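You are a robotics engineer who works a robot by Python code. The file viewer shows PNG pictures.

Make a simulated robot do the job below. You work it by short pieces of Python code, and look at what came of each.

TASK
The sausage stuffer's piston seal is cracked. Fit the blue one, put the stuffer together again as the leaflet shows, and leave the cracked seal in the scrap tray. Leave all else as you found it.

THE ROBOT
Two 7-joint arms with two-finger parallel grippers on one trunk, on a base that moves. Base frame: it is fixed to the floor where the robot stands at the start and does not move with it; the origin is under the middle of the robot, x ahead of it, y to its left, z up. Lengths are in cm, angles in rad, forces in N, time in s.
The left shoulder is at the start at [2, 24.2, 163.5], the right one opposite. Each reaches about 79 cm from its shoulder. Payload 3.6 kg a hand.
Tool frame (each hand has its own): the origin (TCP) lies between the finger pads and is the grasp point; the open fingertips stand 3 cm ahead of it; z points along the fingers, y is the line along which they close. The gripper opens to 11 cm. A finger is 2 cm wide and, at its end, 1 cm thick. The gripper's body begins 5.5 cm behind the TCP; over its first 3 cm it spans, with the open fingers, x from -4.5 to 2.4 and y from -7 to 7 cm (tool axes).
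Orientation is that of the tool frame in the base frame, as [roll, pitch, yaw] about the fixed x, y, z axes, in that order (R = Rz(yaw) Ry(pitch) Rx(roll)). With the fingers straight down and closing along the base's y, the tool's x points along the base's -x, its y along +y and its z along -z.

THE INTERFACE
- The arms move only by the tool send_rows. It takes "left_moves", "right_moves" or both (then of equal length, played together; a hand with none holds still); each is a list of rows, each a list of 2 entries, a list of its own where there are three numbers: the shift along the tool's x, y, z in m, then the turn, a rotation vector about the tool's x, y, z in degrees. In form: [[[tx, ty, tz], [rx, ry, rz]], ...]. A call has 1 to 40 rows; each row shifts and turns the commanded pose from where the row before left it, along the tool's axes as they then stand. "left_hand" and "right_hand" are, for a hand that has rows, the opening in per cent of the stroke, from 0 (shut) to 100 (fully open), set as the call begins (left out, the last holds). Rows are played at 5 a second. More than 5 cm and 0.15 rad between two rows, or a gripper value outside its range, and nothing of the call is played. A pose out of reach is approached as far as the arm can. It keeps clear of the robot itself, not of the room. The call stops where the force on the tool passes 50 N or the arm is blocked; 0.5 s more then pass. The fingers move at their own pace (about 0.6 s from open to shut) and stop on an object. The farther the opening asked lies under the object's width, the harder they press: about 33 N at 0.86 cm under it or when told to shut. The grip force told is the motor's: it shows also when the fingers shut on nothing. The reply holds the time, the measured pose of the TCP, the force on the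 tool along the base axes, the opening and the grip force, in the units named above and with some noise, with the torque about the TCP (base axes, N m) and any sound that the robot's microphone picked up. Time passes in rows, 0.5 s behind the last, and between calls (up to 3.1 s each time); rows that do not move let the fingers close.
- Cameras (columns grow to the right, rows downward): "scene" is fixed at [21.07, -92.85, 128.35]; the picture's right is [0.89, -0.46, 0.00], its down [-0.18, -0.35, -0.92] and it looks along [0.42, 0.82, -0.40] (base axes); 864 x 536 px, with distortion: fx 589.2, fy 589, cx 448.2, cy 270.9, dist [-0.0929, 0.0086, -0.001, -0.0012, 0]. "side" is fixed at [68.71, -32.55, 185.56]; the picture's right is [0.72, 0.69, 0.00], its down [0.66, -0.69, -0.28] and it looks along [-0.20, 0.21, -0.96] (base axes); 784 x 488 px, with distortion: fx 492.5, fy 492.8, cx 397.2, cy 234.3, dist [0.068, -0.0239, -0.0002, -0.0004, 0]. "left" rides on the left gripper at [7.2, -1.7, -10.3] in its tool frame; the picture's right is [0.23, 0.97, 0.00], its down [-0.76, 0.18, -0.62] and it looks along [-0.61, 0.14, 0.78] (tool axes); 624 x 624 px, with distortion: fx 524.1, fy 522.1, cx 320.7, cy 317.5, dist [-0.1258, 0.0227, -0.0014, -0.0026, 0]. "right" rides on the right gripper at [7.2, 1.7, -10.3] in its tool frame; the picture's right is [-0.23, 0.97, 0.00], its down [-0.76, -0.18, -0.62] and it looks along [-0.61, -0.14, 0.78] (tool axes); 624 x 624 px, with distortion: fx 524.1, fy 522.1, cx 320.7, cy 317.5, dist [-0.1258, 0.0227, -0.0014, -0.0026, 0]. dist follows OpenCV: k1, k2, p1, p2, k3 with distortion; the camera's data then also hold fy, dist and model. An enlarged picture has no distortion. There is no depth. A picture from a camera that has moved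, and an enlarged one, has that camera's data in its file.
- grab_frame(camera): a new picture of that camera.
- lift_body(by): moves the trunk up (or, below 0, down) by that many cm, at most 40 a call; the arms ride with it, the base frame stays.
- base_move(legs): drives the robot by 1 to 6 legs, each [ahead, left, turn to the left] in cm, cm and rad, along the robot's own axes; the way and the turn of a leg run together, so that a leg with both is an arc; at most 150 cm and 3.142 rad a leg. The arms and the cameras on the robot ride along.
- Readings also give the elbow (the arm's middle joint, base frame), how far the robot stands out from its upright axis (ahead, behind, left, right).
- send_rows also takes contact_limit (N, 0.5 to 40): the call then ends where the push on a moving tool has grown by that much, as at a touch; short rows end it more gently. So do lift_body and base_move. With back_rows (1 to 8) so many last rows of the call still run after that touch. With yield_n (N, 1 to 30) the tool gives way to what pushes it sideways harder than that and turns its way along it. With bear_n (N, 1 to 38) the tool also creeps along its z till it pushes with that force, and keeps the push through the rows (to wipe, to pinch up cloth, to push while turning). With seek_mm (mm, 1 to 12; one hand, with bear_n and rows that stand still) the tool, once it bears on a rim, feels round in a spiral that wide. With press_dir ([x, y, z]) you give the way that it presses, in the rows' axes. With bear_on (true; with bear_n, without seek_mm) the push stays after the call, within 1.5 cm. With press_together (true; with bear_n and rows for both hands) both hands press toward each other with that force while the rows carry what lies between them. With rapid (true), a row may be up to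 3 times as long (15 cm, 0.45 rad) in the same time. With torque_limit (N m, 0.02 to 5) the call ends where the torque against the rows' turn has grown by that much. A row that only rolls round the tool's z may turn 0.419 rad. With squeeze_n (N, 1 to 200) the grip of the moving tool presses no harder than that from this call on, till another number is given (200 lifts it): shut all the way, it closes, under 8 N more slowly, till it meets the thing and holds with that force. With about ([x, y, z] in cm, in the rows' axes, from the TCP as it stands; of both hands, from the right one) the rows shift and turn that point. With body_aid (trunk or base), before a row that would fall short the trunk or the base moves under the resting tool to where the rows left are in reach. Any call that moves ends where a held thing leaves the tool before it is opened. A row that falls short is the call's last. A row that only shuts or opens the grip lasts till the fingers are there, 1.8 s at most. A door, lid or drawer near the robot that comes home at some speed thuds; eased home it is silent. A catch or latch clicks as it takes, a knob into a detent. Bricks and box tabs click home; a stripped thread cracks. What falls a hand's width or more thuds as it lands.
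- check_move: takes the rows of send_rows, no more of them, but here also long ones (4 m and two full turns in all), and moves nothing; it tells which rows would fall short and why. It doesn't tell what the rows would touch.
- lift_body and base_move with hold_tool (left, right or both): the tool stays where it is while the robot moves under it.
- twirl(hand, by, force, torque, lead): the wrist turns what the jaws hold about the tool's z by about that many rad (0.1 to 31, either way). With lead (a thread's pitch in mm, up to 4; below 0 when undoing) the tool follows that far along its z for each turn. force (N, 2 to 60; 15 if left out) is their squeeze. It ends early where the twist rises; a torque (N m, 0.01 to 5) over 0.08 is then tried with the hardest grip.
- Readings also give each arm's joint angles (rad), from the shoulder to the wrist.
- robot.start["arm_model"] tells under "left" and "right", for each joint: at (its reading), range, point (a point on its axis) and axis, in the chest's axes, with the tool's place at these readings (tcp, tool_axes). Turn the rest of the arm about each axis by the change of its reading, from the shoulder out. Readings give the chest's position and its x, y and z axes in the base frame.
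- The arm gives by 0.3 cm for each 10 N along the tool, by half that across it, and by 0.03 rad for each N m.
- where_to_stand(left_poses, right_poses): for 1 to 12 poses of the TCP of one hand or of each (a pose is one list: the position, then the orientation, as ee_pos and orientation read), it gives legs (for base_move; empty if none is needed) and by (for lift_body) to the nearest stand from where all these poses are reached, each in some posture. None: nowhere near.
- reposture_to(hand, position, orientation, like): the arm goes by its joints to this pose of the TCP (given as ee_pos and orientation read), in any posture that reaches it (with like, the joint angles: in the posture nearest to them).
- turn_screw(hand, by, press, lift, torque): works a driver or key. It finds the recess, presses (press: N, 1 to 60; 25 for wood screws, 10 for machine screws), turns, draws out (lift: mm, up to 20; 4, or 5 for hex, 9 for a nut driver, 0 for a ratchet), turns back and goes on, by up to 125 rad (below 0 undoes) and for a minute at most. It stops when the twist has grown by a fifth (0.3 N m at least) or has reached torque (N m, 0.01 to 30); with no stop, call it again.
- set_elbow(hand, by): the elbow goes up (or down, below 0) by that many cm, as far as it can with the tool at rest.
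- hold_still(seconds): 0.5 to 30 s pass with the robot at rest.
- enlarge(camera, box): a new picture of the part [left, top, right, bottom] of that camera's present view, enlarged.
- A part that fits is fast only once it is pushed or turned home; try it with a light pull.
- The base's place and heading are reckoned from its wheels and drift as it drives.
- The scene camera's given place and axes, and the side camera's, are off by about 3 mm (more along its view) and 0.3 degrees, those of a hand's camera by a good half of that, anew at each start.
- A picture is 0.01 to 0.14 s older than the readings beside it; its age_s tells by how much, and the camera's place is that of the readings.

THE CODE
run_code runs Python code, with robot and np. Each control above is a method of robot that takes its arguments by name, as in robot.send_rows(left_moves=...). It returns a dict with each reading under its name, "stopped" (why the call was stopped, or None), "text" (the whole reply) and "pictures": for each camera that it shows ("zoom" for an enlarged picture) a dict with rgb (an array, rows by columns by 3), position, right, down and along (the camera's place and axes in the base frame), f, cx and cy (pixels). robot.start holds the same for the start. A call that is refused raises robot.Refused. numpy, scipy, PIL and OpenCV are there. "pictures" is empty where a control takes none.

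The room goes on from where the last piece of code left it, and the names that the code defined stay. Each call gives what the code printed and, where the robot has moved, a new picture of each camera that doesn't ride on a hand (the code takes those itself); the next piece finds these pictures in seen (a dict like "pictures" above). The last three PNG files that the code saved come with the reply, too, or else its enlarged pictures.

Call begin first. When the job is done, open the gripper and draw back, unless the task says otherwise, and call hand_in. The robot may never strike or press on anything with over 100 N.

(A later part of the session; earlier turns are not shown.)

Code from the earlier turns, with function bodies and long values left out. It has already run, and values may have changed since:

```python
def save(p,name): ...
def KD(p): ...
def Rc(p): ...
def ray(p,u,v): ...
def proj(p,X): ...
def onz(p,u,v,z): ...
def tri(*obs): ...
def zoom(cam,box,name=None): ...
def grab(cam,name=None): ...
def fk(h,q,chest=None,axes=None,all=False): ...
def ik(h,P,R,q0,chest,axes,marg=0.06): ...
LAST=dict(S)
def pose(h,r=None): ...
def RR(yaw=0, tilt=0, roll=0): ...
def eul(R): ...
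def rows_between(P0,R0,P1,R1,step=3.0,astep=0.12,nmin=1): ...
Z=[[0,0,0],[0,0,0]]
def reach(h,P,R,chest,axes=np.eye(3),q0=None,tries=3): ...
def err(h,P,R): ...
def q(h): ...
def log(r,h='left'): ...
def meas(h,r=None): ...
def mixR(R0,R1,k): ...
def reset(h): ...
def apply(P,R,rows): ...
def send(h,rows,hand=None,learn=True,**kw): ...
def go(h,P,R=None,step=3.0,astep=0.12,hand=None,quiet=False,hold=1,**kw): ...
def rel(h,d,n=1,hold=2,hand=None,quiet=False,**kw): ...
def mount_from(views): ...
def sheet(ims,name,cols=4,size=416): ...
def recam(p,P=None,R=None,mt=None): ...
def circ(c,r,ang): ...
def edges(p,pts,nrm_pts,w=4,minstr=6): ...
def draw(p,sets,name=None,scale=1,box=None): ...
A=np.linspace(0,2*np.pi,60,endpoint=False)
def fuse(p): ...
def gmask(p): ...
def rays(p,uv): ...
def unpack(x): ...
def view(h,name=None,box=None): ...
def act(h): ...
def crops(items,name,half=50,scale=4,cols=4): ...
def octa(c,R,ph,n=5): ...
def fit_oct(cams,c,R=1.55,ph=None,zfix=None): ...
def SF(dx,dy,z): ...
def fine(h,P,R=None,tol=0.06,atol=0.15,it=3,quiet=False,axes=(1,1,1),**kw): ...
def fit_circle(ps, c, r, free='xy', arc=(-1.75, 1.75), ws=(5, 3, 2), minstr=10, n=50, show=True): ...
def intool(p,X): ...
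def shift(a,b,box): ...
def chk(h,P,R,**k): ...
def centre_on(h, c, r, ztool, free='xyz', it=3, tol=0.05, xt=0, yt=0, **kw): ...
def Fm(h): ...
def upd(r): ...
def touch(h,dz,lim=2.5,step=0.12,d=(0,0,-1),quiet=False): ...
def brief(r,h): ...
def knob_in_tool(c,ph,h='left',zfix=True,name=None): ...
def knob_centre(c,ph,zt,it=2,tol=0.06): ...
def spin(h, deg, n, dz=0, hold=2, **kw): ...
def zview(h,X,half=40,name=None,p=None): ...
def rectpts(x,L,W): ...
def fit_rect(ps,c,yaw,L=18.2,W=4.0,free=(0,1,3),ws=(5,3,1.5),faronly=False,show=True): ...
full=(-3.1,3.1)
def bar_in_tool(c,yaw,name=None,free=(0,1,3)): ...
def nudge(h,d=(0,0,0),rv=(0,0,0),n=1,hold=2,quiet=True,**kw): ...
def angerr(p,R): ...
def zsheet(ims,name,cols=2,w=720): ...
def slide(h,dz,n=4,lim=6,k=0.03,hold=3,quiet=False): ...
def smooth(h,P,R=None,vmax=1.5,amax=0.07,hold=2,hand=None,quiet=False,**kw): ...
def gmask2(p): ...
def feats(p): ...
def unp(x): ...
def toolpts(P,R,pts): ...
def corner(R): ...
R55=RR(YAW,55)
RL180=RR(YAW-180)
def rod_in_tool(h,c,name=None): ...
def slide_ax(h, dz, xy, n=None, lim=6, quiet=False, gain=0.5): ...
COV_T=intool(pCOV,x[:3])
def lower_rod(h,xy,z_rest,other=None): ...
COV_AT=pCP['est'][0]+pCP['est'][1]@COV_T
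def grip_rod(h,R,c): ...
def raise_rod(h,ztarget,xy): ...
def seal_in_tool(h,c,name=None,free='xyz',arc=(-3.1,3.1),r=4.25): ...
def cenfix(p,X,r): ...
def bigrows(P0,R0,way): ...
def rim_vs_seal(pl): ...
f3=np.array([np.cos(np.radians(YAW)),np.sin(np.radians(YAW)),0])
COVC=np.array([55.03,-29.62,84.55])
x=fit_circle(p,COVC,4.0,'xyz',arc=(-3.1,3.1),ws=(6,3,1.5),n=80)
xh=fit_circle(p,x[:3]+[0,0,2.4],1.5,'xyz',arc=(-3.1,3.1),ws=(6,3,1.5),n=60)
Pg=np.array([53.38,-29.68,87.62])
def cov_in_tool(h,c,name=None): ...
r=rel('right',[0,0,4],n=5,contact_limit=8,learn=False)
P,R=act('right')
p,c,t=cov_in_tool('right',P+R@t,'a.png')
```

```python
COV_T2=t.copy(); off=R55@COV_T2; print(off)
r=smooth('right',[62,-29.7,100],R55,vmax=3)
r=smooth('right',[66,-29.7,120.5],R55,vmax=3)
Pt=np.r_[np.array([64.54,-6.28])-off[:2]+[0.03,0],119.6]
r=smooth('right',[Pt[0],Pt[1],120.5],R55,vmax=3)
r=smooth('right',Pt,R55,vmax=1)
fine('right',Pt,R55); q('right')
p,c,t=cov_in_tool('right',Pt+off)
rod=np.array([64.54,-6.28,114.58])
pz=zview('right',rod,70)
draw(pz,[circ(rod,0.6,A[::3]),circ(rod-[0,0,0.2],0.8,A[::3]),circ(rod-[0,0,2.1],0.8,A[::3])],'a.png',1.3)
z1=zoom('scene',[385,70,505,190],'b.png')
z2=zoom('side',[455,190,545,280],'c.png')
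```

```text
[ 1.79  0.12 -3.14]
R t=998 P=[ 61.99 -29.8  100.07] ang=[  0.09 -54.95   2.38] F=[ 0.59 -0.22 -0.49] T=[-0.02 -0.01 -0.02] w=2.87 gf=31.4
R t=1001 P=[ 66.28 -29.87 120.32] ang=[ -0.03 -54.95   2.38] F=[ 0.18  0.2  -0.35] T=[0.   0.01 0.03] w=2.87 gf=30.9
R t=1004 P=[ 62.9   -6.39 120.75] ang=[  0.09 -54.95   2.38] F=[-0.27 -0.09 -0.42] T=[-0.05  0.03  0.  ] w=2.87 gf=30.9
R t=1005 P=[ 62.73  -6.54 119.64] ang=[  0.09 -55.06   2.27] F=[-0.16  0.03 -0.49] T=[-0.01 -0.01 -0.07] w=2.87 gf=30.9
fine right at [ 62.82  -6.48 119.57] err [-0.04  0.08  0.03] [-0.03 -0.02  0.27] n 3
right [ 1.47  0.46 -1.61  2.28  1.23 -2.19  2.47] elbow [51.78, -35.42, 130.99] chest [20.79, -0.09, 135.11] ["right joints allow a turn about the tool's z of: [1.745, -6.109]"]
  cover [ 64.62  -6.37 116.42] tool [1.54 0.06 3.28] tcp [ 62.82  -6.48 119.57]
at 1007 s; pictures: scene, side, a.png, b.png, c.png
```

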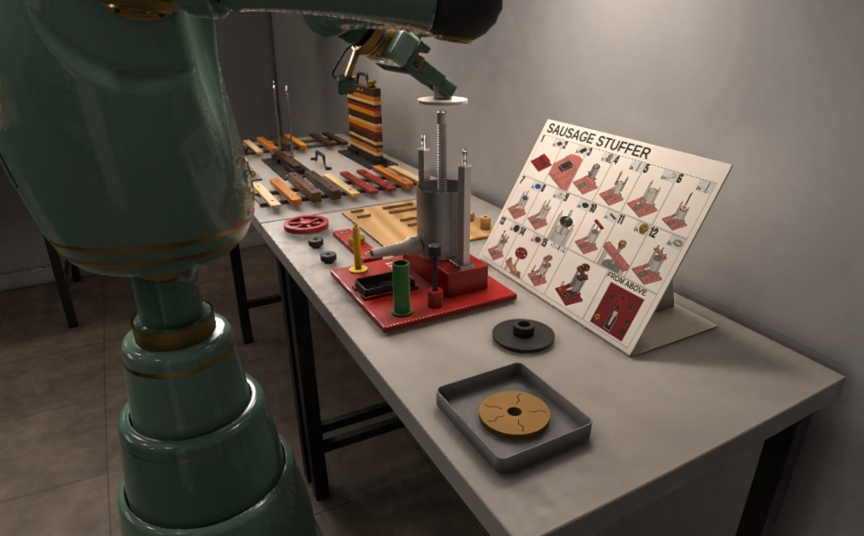

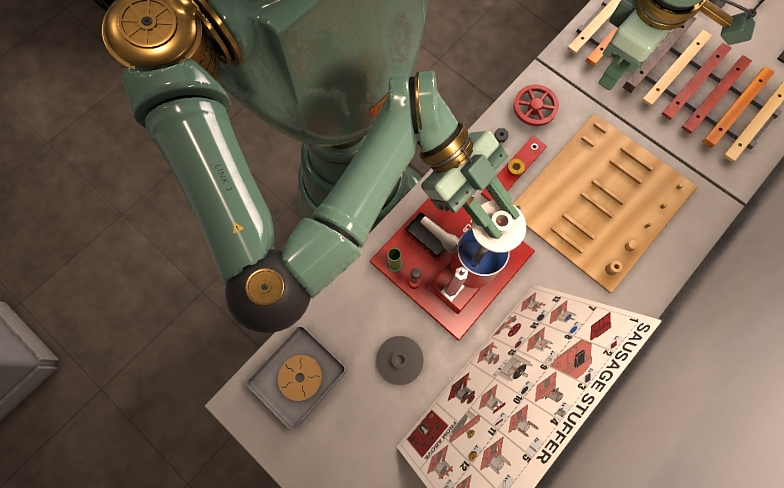

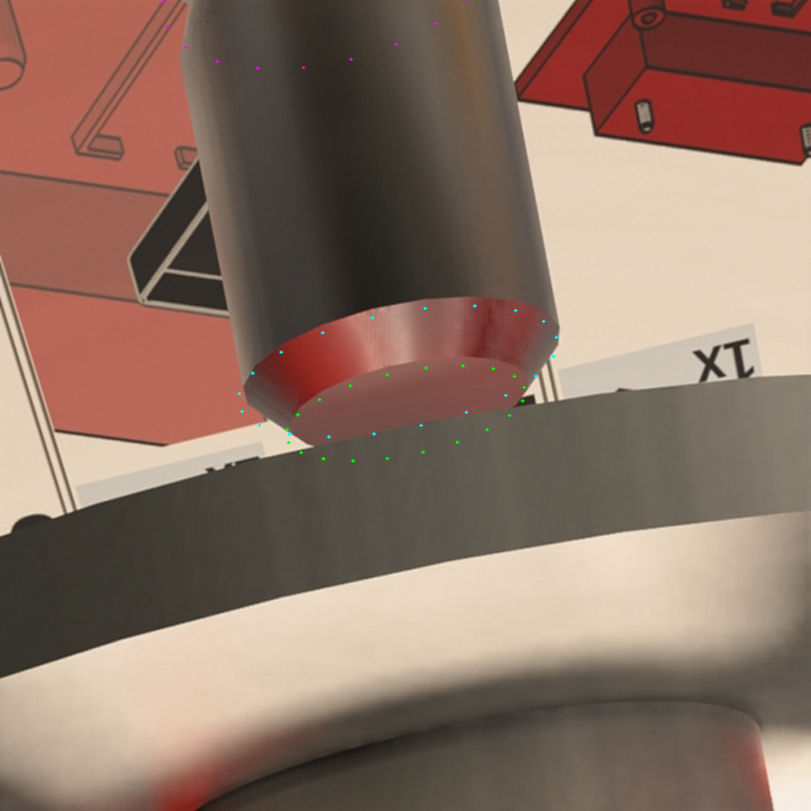

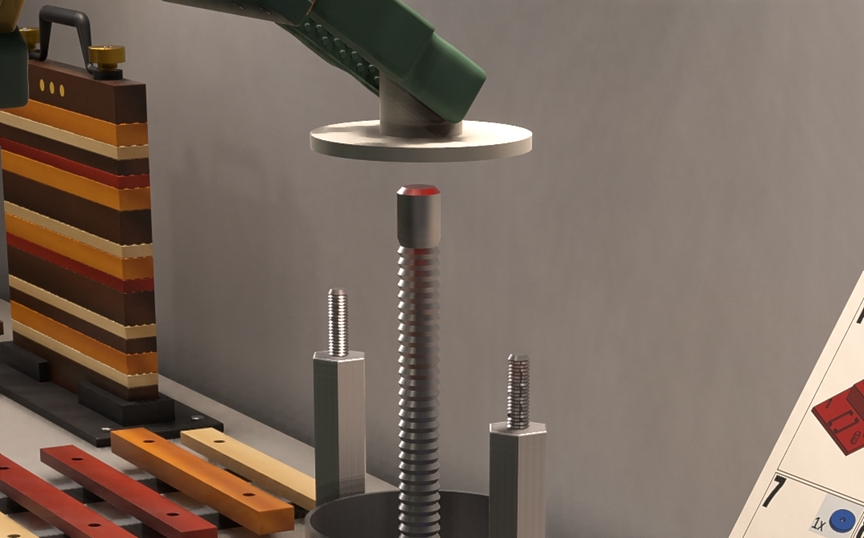

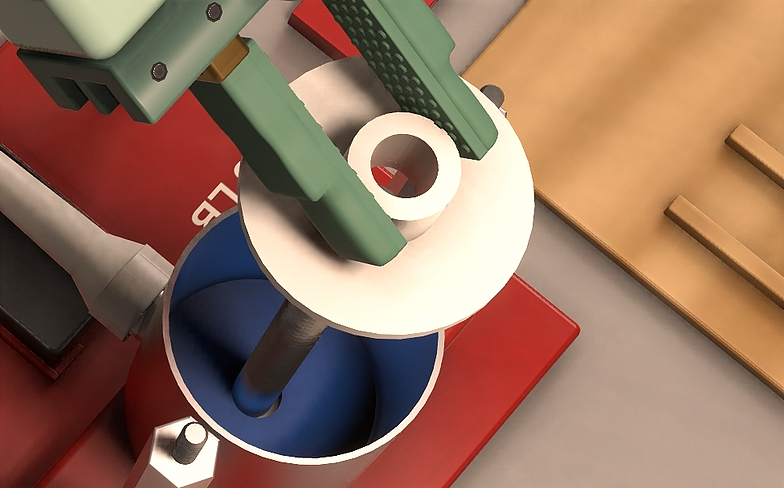

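```python
nudge('right',[-0.02,0.1,-0.8],n=3,quiet=False,contact_limit=3)
r=rel('right',[0,0,-1.5],n=10,hold=3,contact_limit=2.5,learn=False)
xy=np.array([62.77,-6.38])
if not r['stopped']:
    for k in range(2):
        r=slide_ax('right',-1.0,xy,lim=3)
        if r['stopped']: break
print(act('right')[0])
z1=zoom('scene',[385,70,505,190],'b.png')
z2=zoom('side',[455,190,545,280],'c.png')
```

```text
R t=1008 P=[ 62.77  -6.37 118.6 ] ang=[  0.03 -54.95   1.75] F=[ 0.3   0.33 -0.18] T=[0.02 0.   0.  ] w=2.87 gf=30.9
R t=1011 P=[ 63.02  -6.26 117.31] ang=[  0.03 -54.95   1.75] F=[-0.57  0.02 -0.12] T=[-0.01  0.   -0.01] w=2.87 gf=31.4
R t=1012 P=[ 62.76  -6.19 116.43] ang=[  0.03 -54.95   1.75] F=[ 0.09  0.12 -0.26] T=[0.01 0.02 0.01] w=2.87 gf=30.9
R t=1014 P=[ 62.85  -6.12 115.4 ] ang=[  0.03 -54.95   1.75] F=[-0.08  0.13 -0.57] T=[-0.01  0.   -0.02] w=2.87 gf=31.6
[ 62.75  -6.23 115.35]
at 1014 s; pictures: scene, side, b.png, c.png
```

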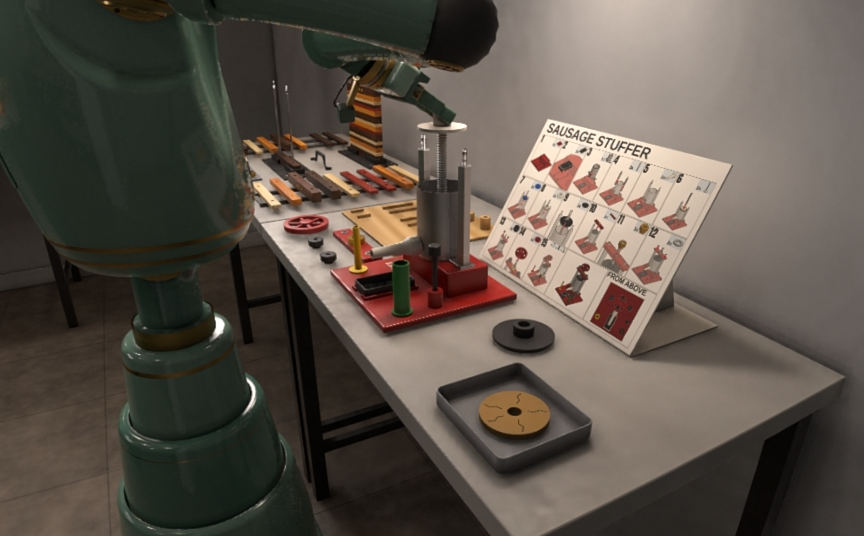

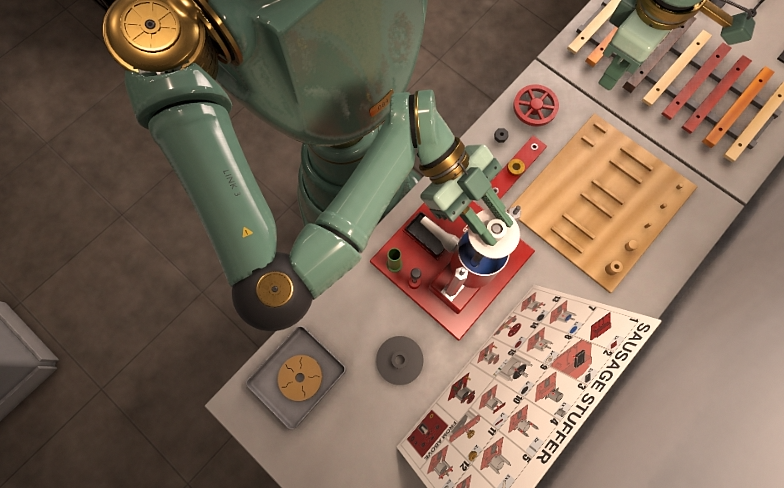

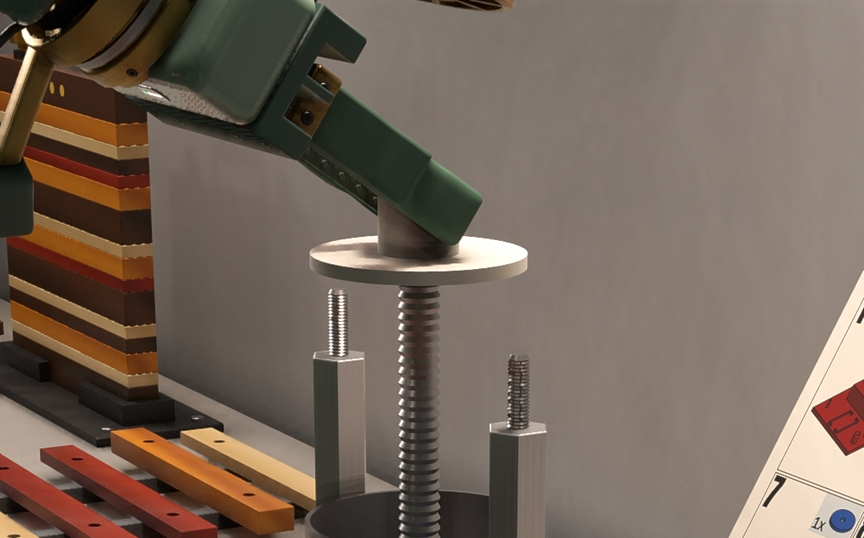

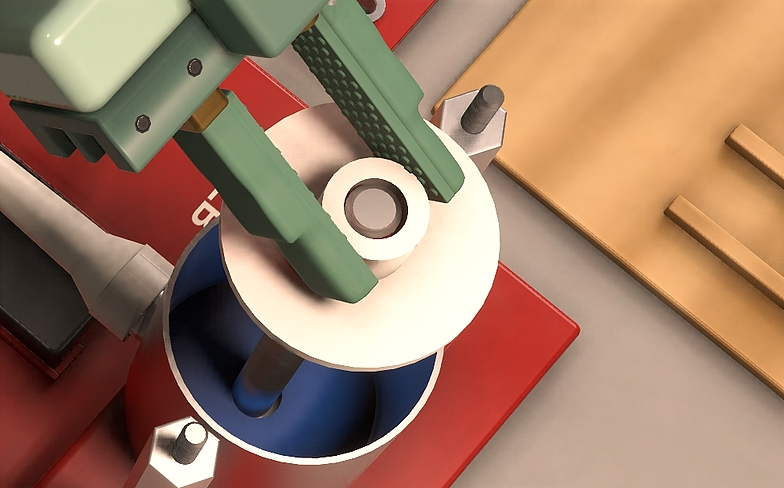

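```python
xy=np.array([62.77,-6.34])
while True:
    z=act('right')[0][2]; rem=z-105.7
    if rem<0.1: break
    r=slide_ax('right',-min(1.6,rem),xy,lim=3)
    if r['stopped']: break
P,R=act('right'); print(P, angerr(view('right'),R55)); q('right')
p,c,t=cov_in_tool('right',P+R@COV_T2,'a.png')
z1=zoom('scene',[385,105,505,215],'b.png')
z2=zoom('side',[440,205,530,295],'c.png')
chk('left',[64.55,-6.27,124],RL180)
```

```text
R t=1016 P=[ 62.79  -6.35 113.6 ] ang=[  0.03 -54.95   1.75] F=[ 0.04 -0.16 -0.53] T=[-0.01  0.03  0.04] w=2.87 gf=31.3
R t=1018 P=[ 62.67  -6.38 112.13] ang=[  0.03 -54.95   1.75] F=[ 0.24 -0.07 -0.43] T=[-0.02 -0.01 -0.01] w=2.87 gf=31.3
R t=1020 P=[ 62.81  -6.27 110.41] ang=[  0.03 -54.95   1.75] F=[-0.04  0.03 -0.17] T=[-0.01  0.04  0.02] w=2.87 gf=31.6
R t=1022 P=[ 62.76  -6.35 108.81] ang=[  0.03 -54.95   1.75] F=[-0.38  0.7  -0.55] T=[0.02 0.   0.02] w=2.87 gf=30.7
R t=1024 P=[ 62.7   -6.39 107.28] ang=[ -0.03 -54.95   1.58] F=[ 0.57  0.53 -0.55] T=[0.02 0.02 0.01] w=2.87 gf=31.2
R t=1026 P=[ 62.8   -6.31 105.65] ang=[ -0.15 -55.     1.75] F=[ 0.2   0.28 -0.28] T=[ 0.02  0.   -0.03] w=2.87 gf=31.1
R t=1027 P=[ 62.85  -6.36 105.58] ang=[ -0.03 -55.     1.75] F=[ 0.07  0.02 -0.19] T=[ 0.01  0.   -0.01] w=2.87 gf=31.0
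[ 62.85  -6.32 105.62] [ 0.03 -0.03  0.22]
right [ 1.23  0.42 -1.86  2.07  0.71 -1.92  2.44] elbow [50.05, -34.65, 123.74] chest [20.87, -0.05, 135.56] ["right joints allow a turn about the tool's z of: [2.094, -6.109]"]
  cover [ 64.65  -6.21 102.47] tool [1.54 0.05 3.28] tcp [ 62.85  -6.32 105.62]
every row is in reach
at 1027 s; pictures: scene, side, a.png, b.png, c.png
```

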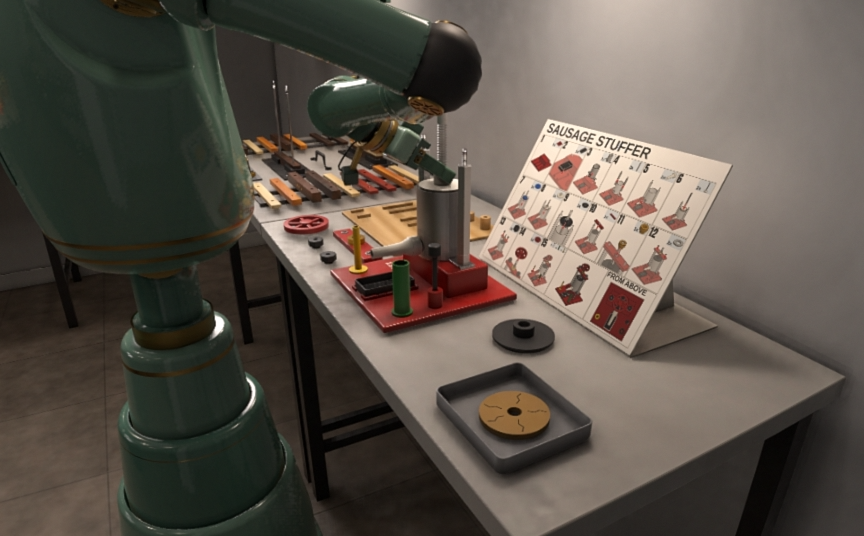

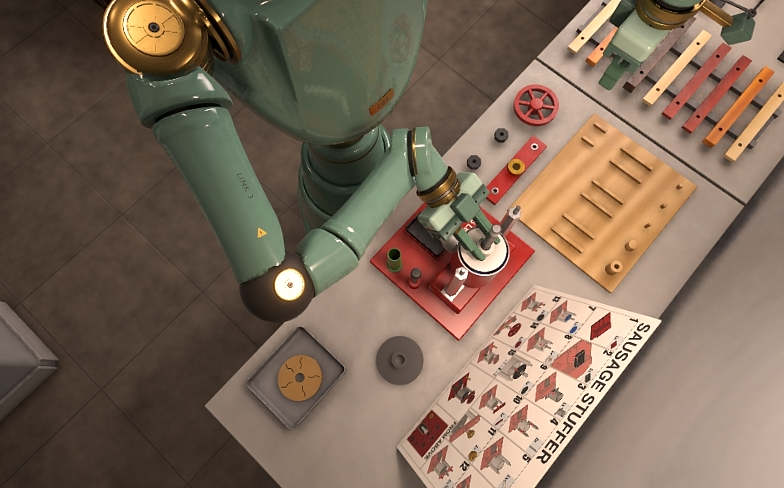

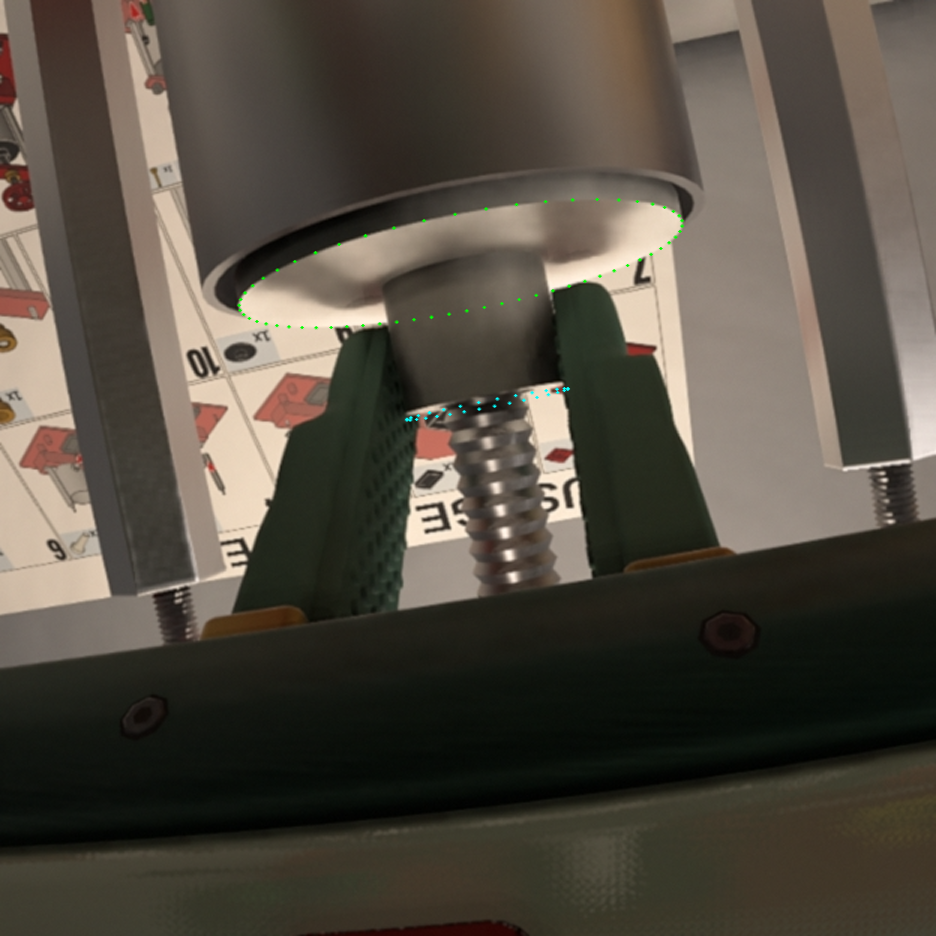

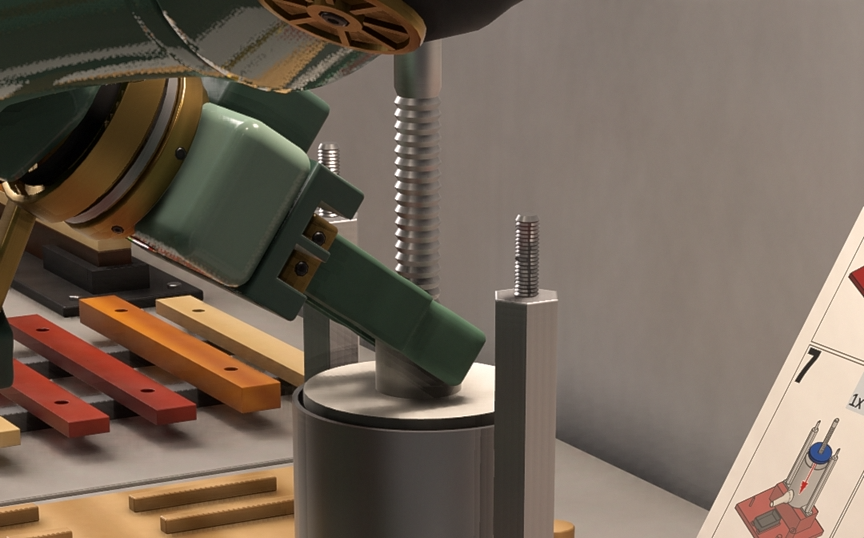

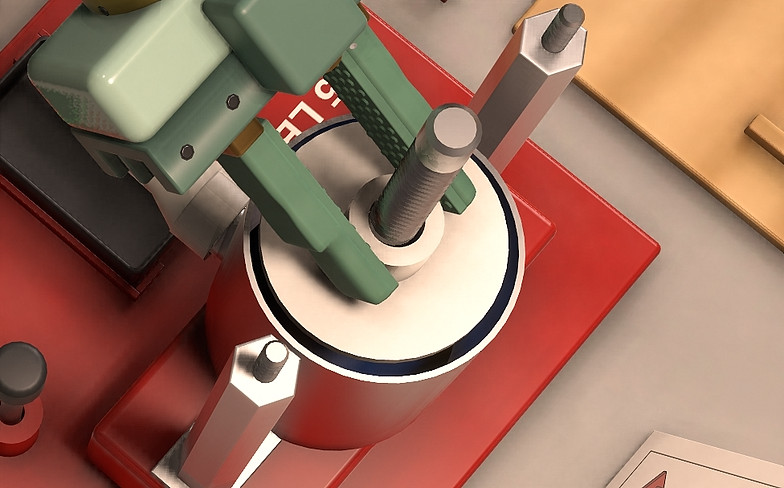

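```python
r=go('left',[64.55,-6.27,124],RL180); brief(r,'right')
p,t=grip_rod('left',RL180,np.array([64.54,-6.25,114.58]))
brief(LAST,'right')
Z_REST=p['est'][0][2]; XYR=p['est'][0][:2].copy(); print(Z_REST,XYR)
ok=raise_rod('left',Z_REST+8.6,np.array([64.56,-6.27])-(p['est'][1]@t)[:2]); print(ok); brief(LAST,'right')
pl=view('left','a.png')
z1=zoom('scene',[400,140,480,205],'b.png')
```

```text
L t=1030 P=[ 64.54  -6.09 124.  ] ang=[  -0.21    0.06 -177.54] F=[0.1 0.  0.7] T=[0.   0.06 0.  ] w=3.14 gf=0.1
R t=1030 P=[ 62.83  -6.36 105.62] ang=[ -0.15 -55.     1.75] F=[0.1 0.4 0.2] T=[-0.01  0.    0.01] w=2.87 gf=31.4
  rod tip [ 64.4   -6.23 114.58] tool [-0.16 -0.08  3.83] tcp [ 64.56  -6.32 118.41] [-0.18  0.01 -0.33]
  rod tip [ 64.41  -6.22 114.58] tool [ 0.02 -0.02  0.42] tcp [ 64.39  -6.24 115.  ] [-0.35 -0.   -0.13]
L t=1036 P=[ 64.51  -6.21 115.03] ang=[   0.03    0.17 -177.99] F=[ 0.01 -0.33  0.02] T=[0.01 0.04 0.02] w=1.55 gf=33.0
  rod tip [ 64.43  -6.17 114.58] tool [-0.04 -0.04  0.43] tcp [ 64.47  -6.21 115.01] [-0.1   0.16 -0.25]
R t=1036 P=[ 62.82  -6.4  105.61] ang=[  0.03 -54.95   1.75] F=[ 0.17 -0.08 -0.62] T=[-0.01 -0.01  0.04] w=2.87 gf=31.2
115.01109613000376 [64.47 -6.21]
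L t=1038 P=[ 64.48  -6.21 115.8 ] ang=[   0.15    0.29 -178.11] F=[-0.2   0.11 -4.01] T=[-0.03  0.01  0.  ] w=1.55 gf=33.3
L t=1040 P=[ 64.48  -6.28 117.84] ang=[   0.03    0.29 -178.11] F=[-0.49  0.21 -4.41] T=[-0.01  0.04 -0.03] w=1.55 gf=33.2
L t=1042 P=[ 64.72  -6.39 119.72] ang=[   0.03    0.17 -178.11] F=[-0.62  0.27 -4.76] T=[0.08 0.11 0.01] w=1.55 gf=32.7
L t=1045 P=[ 64.61  -6.42 121.83] ang=[   0.03    0.29 -178.11] F=[ 0.04  0.03 -4.23] T=[ 0.09  0.02 -0.01] w=1.55 gf=33.0
L t=1047 P=[ 64.5   -6.32 123.57] ang=[  -0.03    0.29 -178.11] F=[-0.06  0.26 -4.35] T=[ 0.02  0.02 -0.01] w=1.55 gf=32.8
True
R t=1047 P=[ 62.89  -6.22 105.59] ang=[  0.09 -55.     1.81] F=[-0.1  -0.43 -0.51] T=[-0.04  0.03 -0.02] w=2.87 gf=30.5
at 1047 s; pictures: scene, side, a.png, b.png
```

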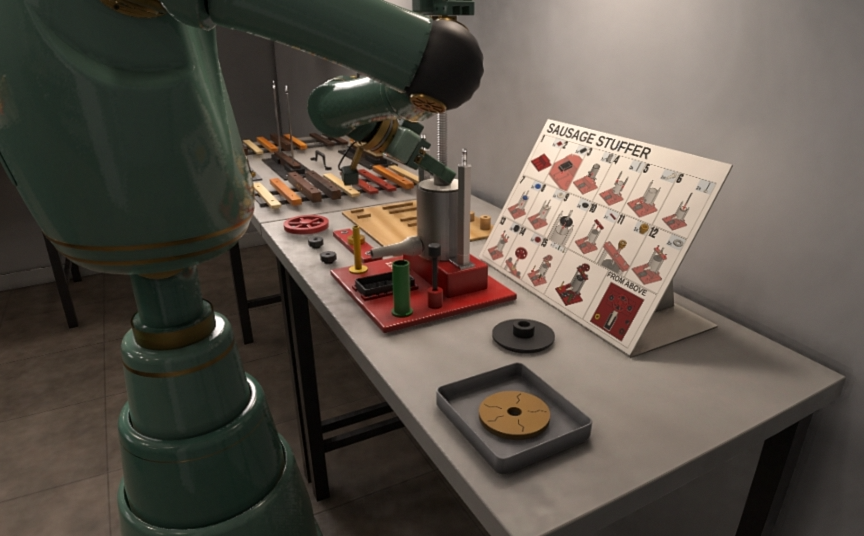

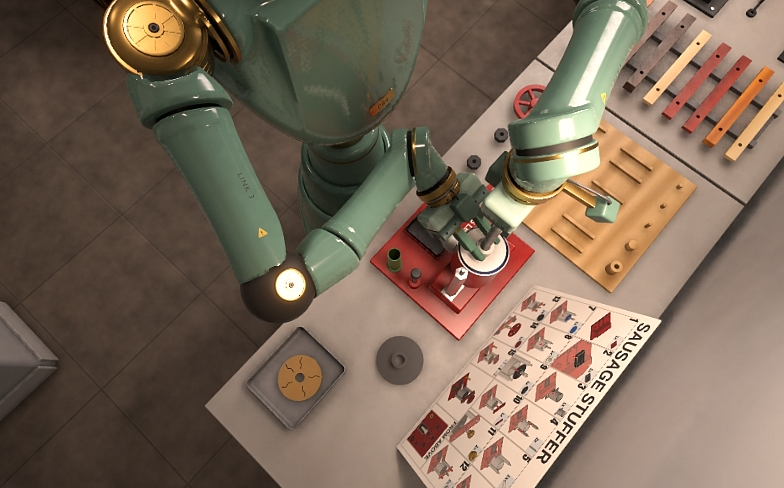

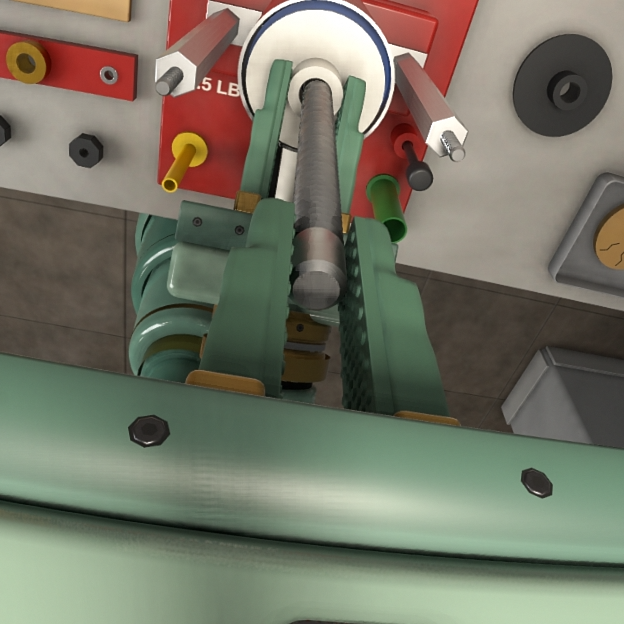

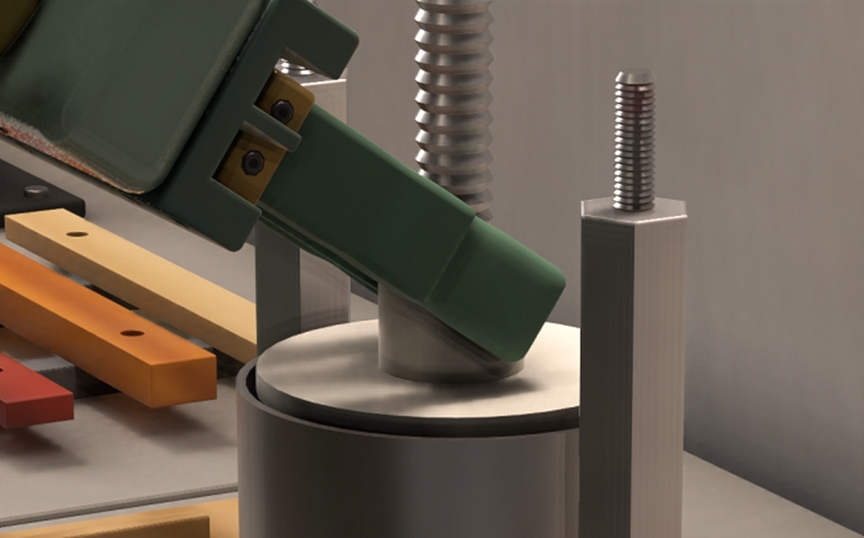

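```python
ok=touch('left',1.3,lim=2.5,step=0.1,d=(0,0,1)); brief(LAST,'right')
print('lift',act('left')[0][2]-Z_REST)
if ok:
    r=rel('left',[0,0,0.2],n=2,hold=3,learn=False,contact_limit=8); brief(r,'right')
    r=rel('left',[0,0,-0.2],n=2,hold=3,learn=False); brief(r,'right')
    print('lift',act('left')[0][2]-Z_REST)
    r=send('right',[Z]*5,hand=43); brief(r,'right'); brief(r,'left')
    P,R=act('right'); p,c,t=cov_in_tool('right',P+R@COV_T2,'a.png')
z1=zoom('scene',[400,140,480,205],'b.png')
```

```text
L t=1050 P=[ 64.51  -6.28 124.78] ang=[   0.03    0.17 -178.11] F=[ 0.   0.4 -5. ] T=[0.04 0.01 0.03] w=1.55 gf=33.5 STOP stopped in row 13 (left hand): the force on the tool changed by as much as 
touch L t=1051 P=[ 64.51  -6.27 124.78] ang=[   0.03    0.17 -178.11] F=[-0.11 -0.05 -4.26] T=[ 0.04  0.08 -0.02] w=1.55 gf=33.1
R t=1051 P=[ 62.89  -6.23 105.7 ] ang=[  0.09 -55.     1.81] F=[ 0.31 -0.14 -0.22] T=[-0.02  0.01  0.01] w=2.87 gf=31.2
lift 9.68645822500524
L t=1052 P=[ 64.65  -6.34 124.7 ] ang=[   0.03    0.17 -178.11] F=[-0.82  0.57 -7.09] T=[0.08 0.1  0.  ] w=1.55 gf=33.2
R t=1052 P=[ 62.92  -6.22 105.73] ang=[ -0.03 -54.95   1.81] F=[ 0.52 -0.26  2.46] T=[-0.01  0.   -0.02] w=2.87 gf=31.3
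L t=1053 P=[ 64.51  -6.38 124.57] ang=[  -0.03    0.29 -178.11] F=[-0.03  0.47 -4.35] T=[ 0.11  0.04 -0.02] w=1.55 gf=33.1
R t=1053 P=[ 62.87  -6.16 105.53] ang=[ -0.03 -54.95   1.81] F=[ 0.3  -0.45 -0.65] T=[-0.03  0.03 -0.03] w=2.87 gf=30.8
lift 9.58252400104169
R t=1054 P=[ 62.86  -6.13 105.48] ang=[ -0.03 -54.89   1.7 ] F=[-0.03 -0.23  0.03] T=[-0.01 -0.04  0.03] w=4.68 gf=0.0
L t=1054 P=[ 64.51  -6.39 124.55] ang=[   0.15    0.29 -178.11] F=[ 0.06  0.1  -4.78] T=[ 0.   -0.06  0.05] w=1.55 gf=32.6
  cover [ 64.66  -6.17 102.54] tool [ 1.53 -0.03  3.26] tcp [ 62.87  -6.19 105.66]
at 1054 s; pictures: scene, side, a.png, b.png
```

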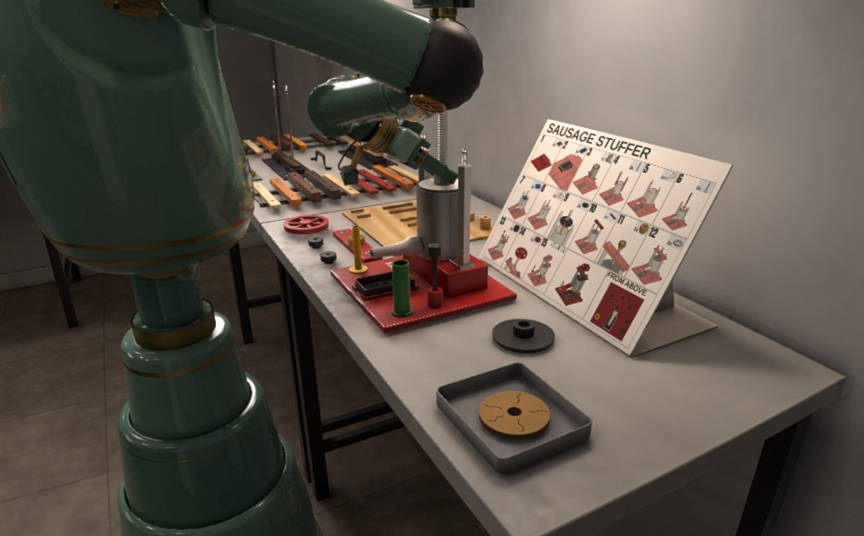

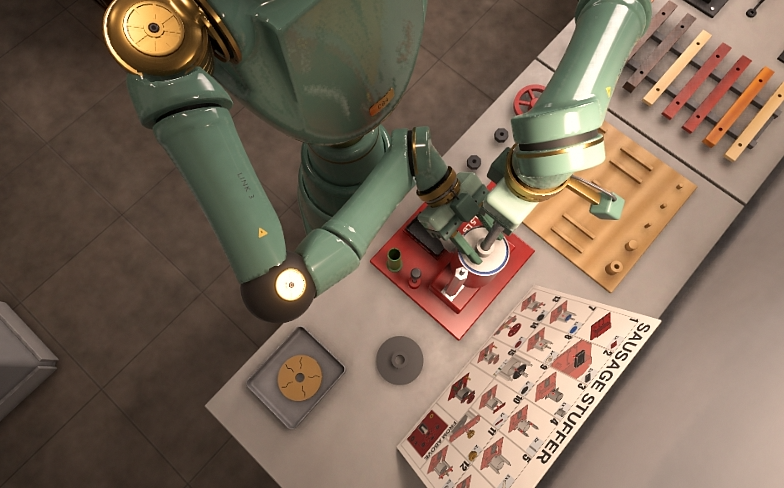

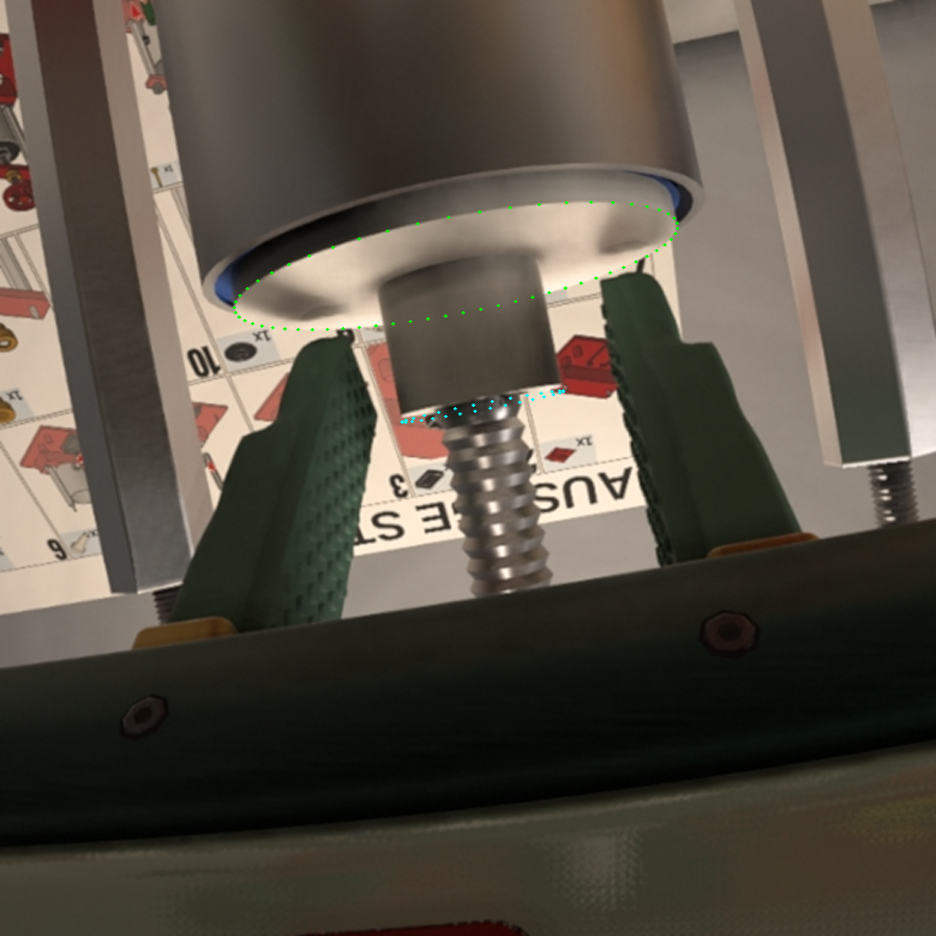

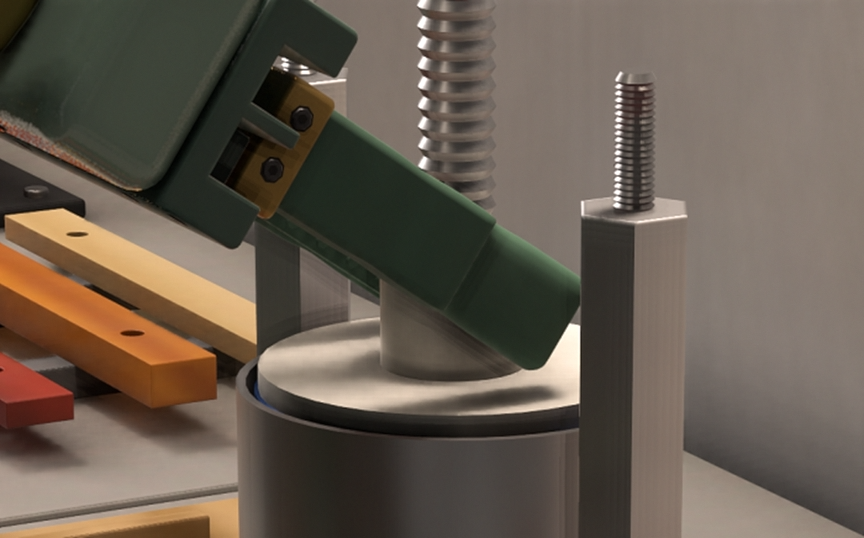

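```python
xyL=np.array([64.56,-6.27])-(act('left')[1]@np.array([-0.04,-0.04,0]))[:2]; print(xyL)
r=slide_ax('left',-1.5,xyL,lim=3)
r=slide_ax('left',-1.5,xyL,lim=3)
r=rel('right',-4*f3+[0,0,1.5],n=6,contact_limit=4,learn=False)
ok=lower_rod('left',xyL,Z_REST); print(ok, act('left')[0][2]-Z_REST)
pl=view('left','a.png')
z1=zoom('scene',[385,85,505,205],'b.png')
```

```text
[64.6  -6.31]
L t=1056 P=[ 64.55  -6.45 123.09] ang=[   0.15    0.29 -178.11] F=[ 0.29 -0.11 -5.05] T=[ 0.02  0.01 -0.01] w=1.55 gf=33.1
L t=1058 P=[ 64.59  -6.26 121.58] ang=[   0.15    0.29 -178.11] F=[ 0.31 -0.09 -4.96] T=[-0.01  0.03  0.04] w=1.55 gf=33.1
R t=1060 P=[ 58.63  -6.55 107.23] ang=[ -0.03 -54.89   1.7 ] F=[-0.41 -0.05  0.5 ] T=[ 0.01  0.03 -0.04] w=4.68 gf=0.0
L t=1063 P=[ 64.54  -6.28 119.64] ang=[   0.15    0.29 -178.11] F=[ 0.16  0.02 -5.06] T=[ 0.05 -0.02 -0.01] w=1.55 gf=32.6
L t=1065 P=[ 64.62  -6.13 117.7 ] ang=[   0.15    0.29 -178.11] F=[-0.02 -0.23 -4.87] T=[ 0.02  0.   -0.01] w=1.55 gf=32.9
L t=1068 P=[ 64.79  -6.3  115.49] ang=[   0.15    0.29 -178.11] F=[ 0.3   0.04 -5.24] T=[0.   0.04 0.  ] w=1.55 gf=32.5
L t=1069 P=[ 64.61  -6.32 115.46] ang=[   0.03    0.29 -178.11] F=[ 0.06  0.16 -4.95] T=[ 0.01 -0.01  0.01] w=1.55 gf=33.3
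L t=1070 P=[ 64.65  -6.47 115.5 ] ang=[   0.15    0.29 -178.11] F=[-0.23 -0.31 -5.06] T=[-0.01  0.01  0.03] w=1.55 gf=33.0
L t=1071 P=[ 64.65  -6.32 115.11] ang=[   0.15    0.29 -178.11] F=[-0.03 -0.26 -4.58] T=[0.01 0.02 0.  ] w=1.55 gf=32.7
L t=1073 P=[ 64.58  -6.37 115.03] ang=[   0.15    0.29 -178.11] F=[-0.17  0.01 -4.92] T=[ 0.   -0.01 -0.01] w=1.55 gf=32.7
L t=1074 P=[ 64.66  -6.48 115.01] ang=[   0.03    0.17 -178.11] F=[-0.86  0.29 -2.62] T=[0.02 0.07 0.04] w=1.55 gf=32.9
L t=1075 P=[ 64.62  -6.51 115.  ] ang=[   0.03    0.29 -178.11] F=[-0.21  0.9   1.41] T=[ 0.06 -0.02  0.01] w=1.55 gf=32.7
True 0.007762619635172996
at 1075 s; pictures: scene, side, a.png, b.png
```

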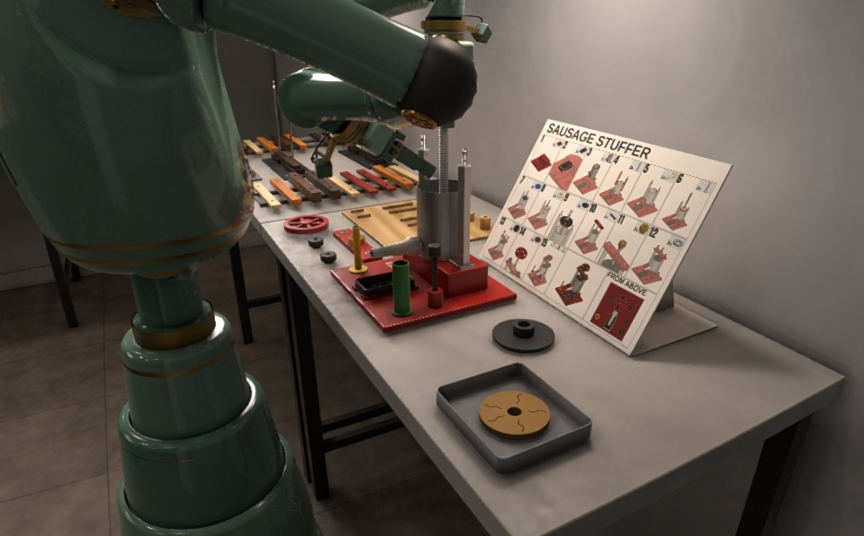

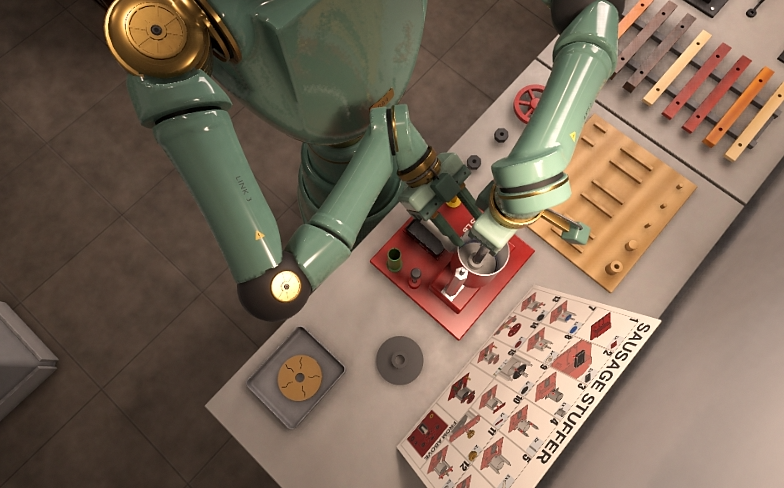

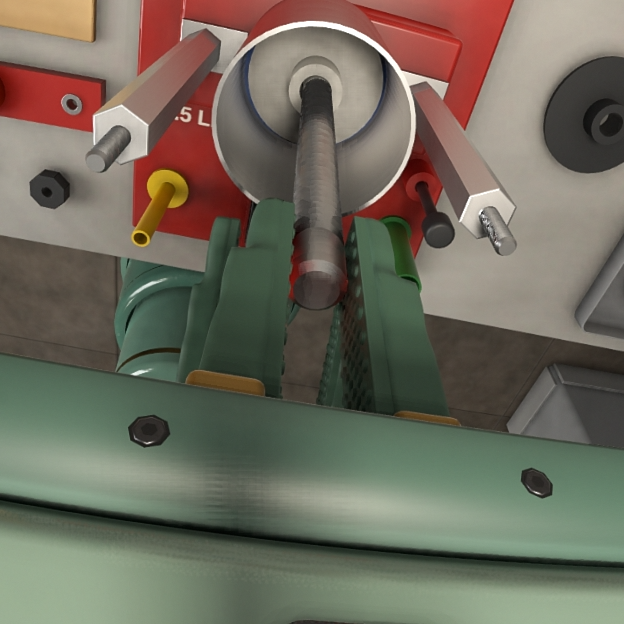

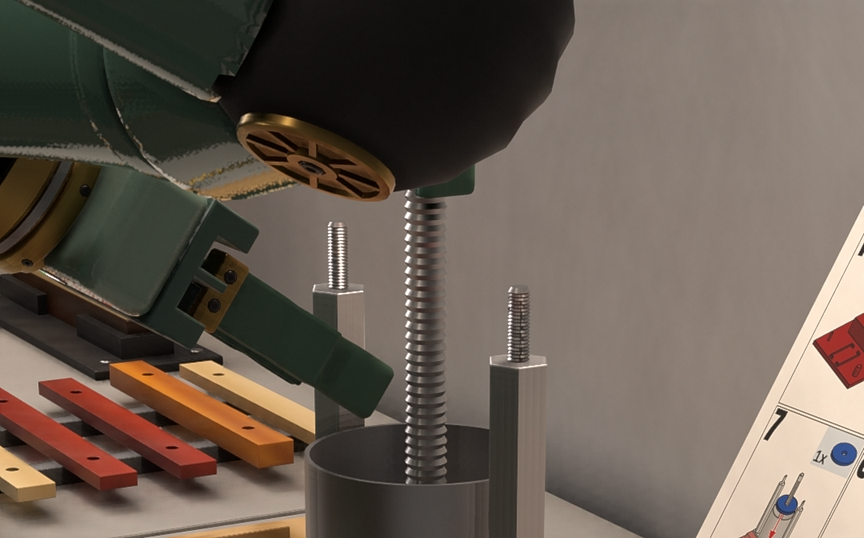

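```python
def rod_vs_rim(h,name=None):
    p=view(h); P,R=p['est']
    xr=fit_circle(p,[64.55,-6.29,102.22],4.5,'xy',arc=(1.3,4.98),ws=(5,3,1.5),n=80,show=False)
    xt=fit_circle(p,[P[0],P[1],114.58],0.6,'xy',arc=full,ws=(6,4,2),show=False)
    print('rim',xr[:3],'tip',xt[:3],'tcp',P,'tip-rim',xt[:2]-xr[:2],'tcp-rim',P[:2]-xr[:2])
    if name: draw(p,[circ(xr[:3],4.5,A),circ(xt[:3],0.6,A[::3])],name,1.5)
    return xt[:2]-xr[:2]
d=rod_vs_rim('left','a.png')
```

```text
rim [ 64.6   -6.25 102.22] tip [ 64.63  -6.38 114.58] tcp [ 64.67  -6.42 115.02] tip-rim [ 0.02 -0.13] tcp-rim [ 0.06 -0.17]
at 1075 s; pictures: a.png
```

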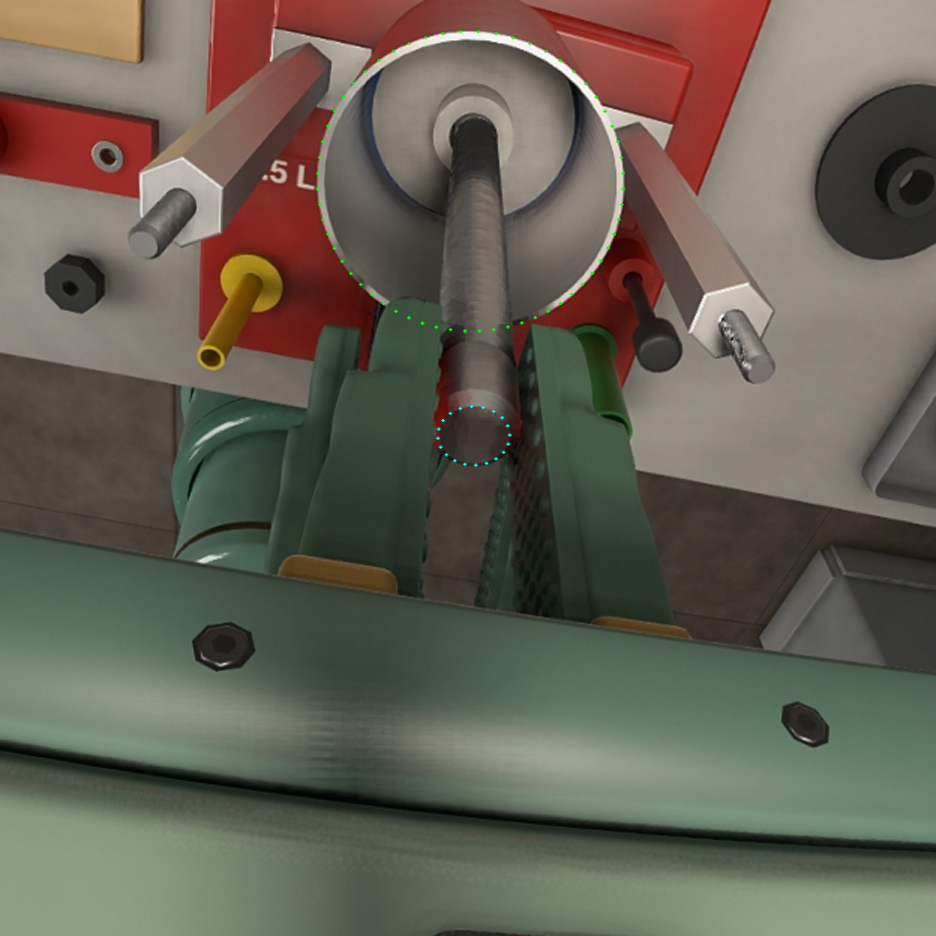

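```python
r=rel('left',[0,0,0.4],n=2,hold=2,learn=False)
r=rel('left',[-0.03,0.15,0],n=1,hold=3,learn=False)
for k in range(5):
    r=rel('left',[0,0,-0.13],n=2,hold=3,contact_limit=7,learn=False)
    if Fm('left')[2]>-0.8 or r['stopped']: break
d=rod_vs_rim('left')
z1=zoom('scene',[385,85,505,205],'b.png')
```

```text
L t=1076 P=[ 64.73  -6.36 115.2 ] ang=[   0.15    0.29 -178.11] F=[-0.19  0.21 -4.46] T=[0.02 0.03 0.01] w=1.55 gf=32.9
L t=1077 P=[ 64.64  -6.29 115.13] ang=[   0.15    0.29 -178.11] F=[-0.06  0.08 -4.79] T=[-0.01  0.01 -0.02] w=1.55 gf=32.8
L t=1078 P=[ 64.63  -6.3  115.14] ang=[   0.15    0.29 -178.11] F=[-0.22 -0.16 -4.87] T=[ 0.03  0.03 -0.05] w=1.55 gf=33.4
L t=1079 P=[ 64.56  -6.29 115.09] ang=[   0.09    0.23 -178.22] F=[ 0.61 -0.7  -2.9 ] T=[-0.03 -0.04  0.03] w=1.55 gf=33.1
L t=1080 P=[ 64.55  -6.28 115.09] ang=[   0.21    0.23 -178.22] F=[ 0.39 -0.73 -1.81] T=[-0.03 -0.03  0.  ] w=1.55 gf=33.1
L t=1082 P=[ 64.52  -6.28 115.09] ang=[   0.21    0.23 -178.22] F=[ 1.19 -0.99  3.51] T=[-0.02 -0.04 -0.03] w=1.55 gf=32.6
rim [ 64.57  -6.28 102.22] tip [ 64.48  -6.21 114.58] tcp [ 64.53  -6.24 115.05] tip-rim [-0.09  0.07] tcp-rim [-0.03  0.05]
at 1082 s; pictures: scene, side, b.png
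```

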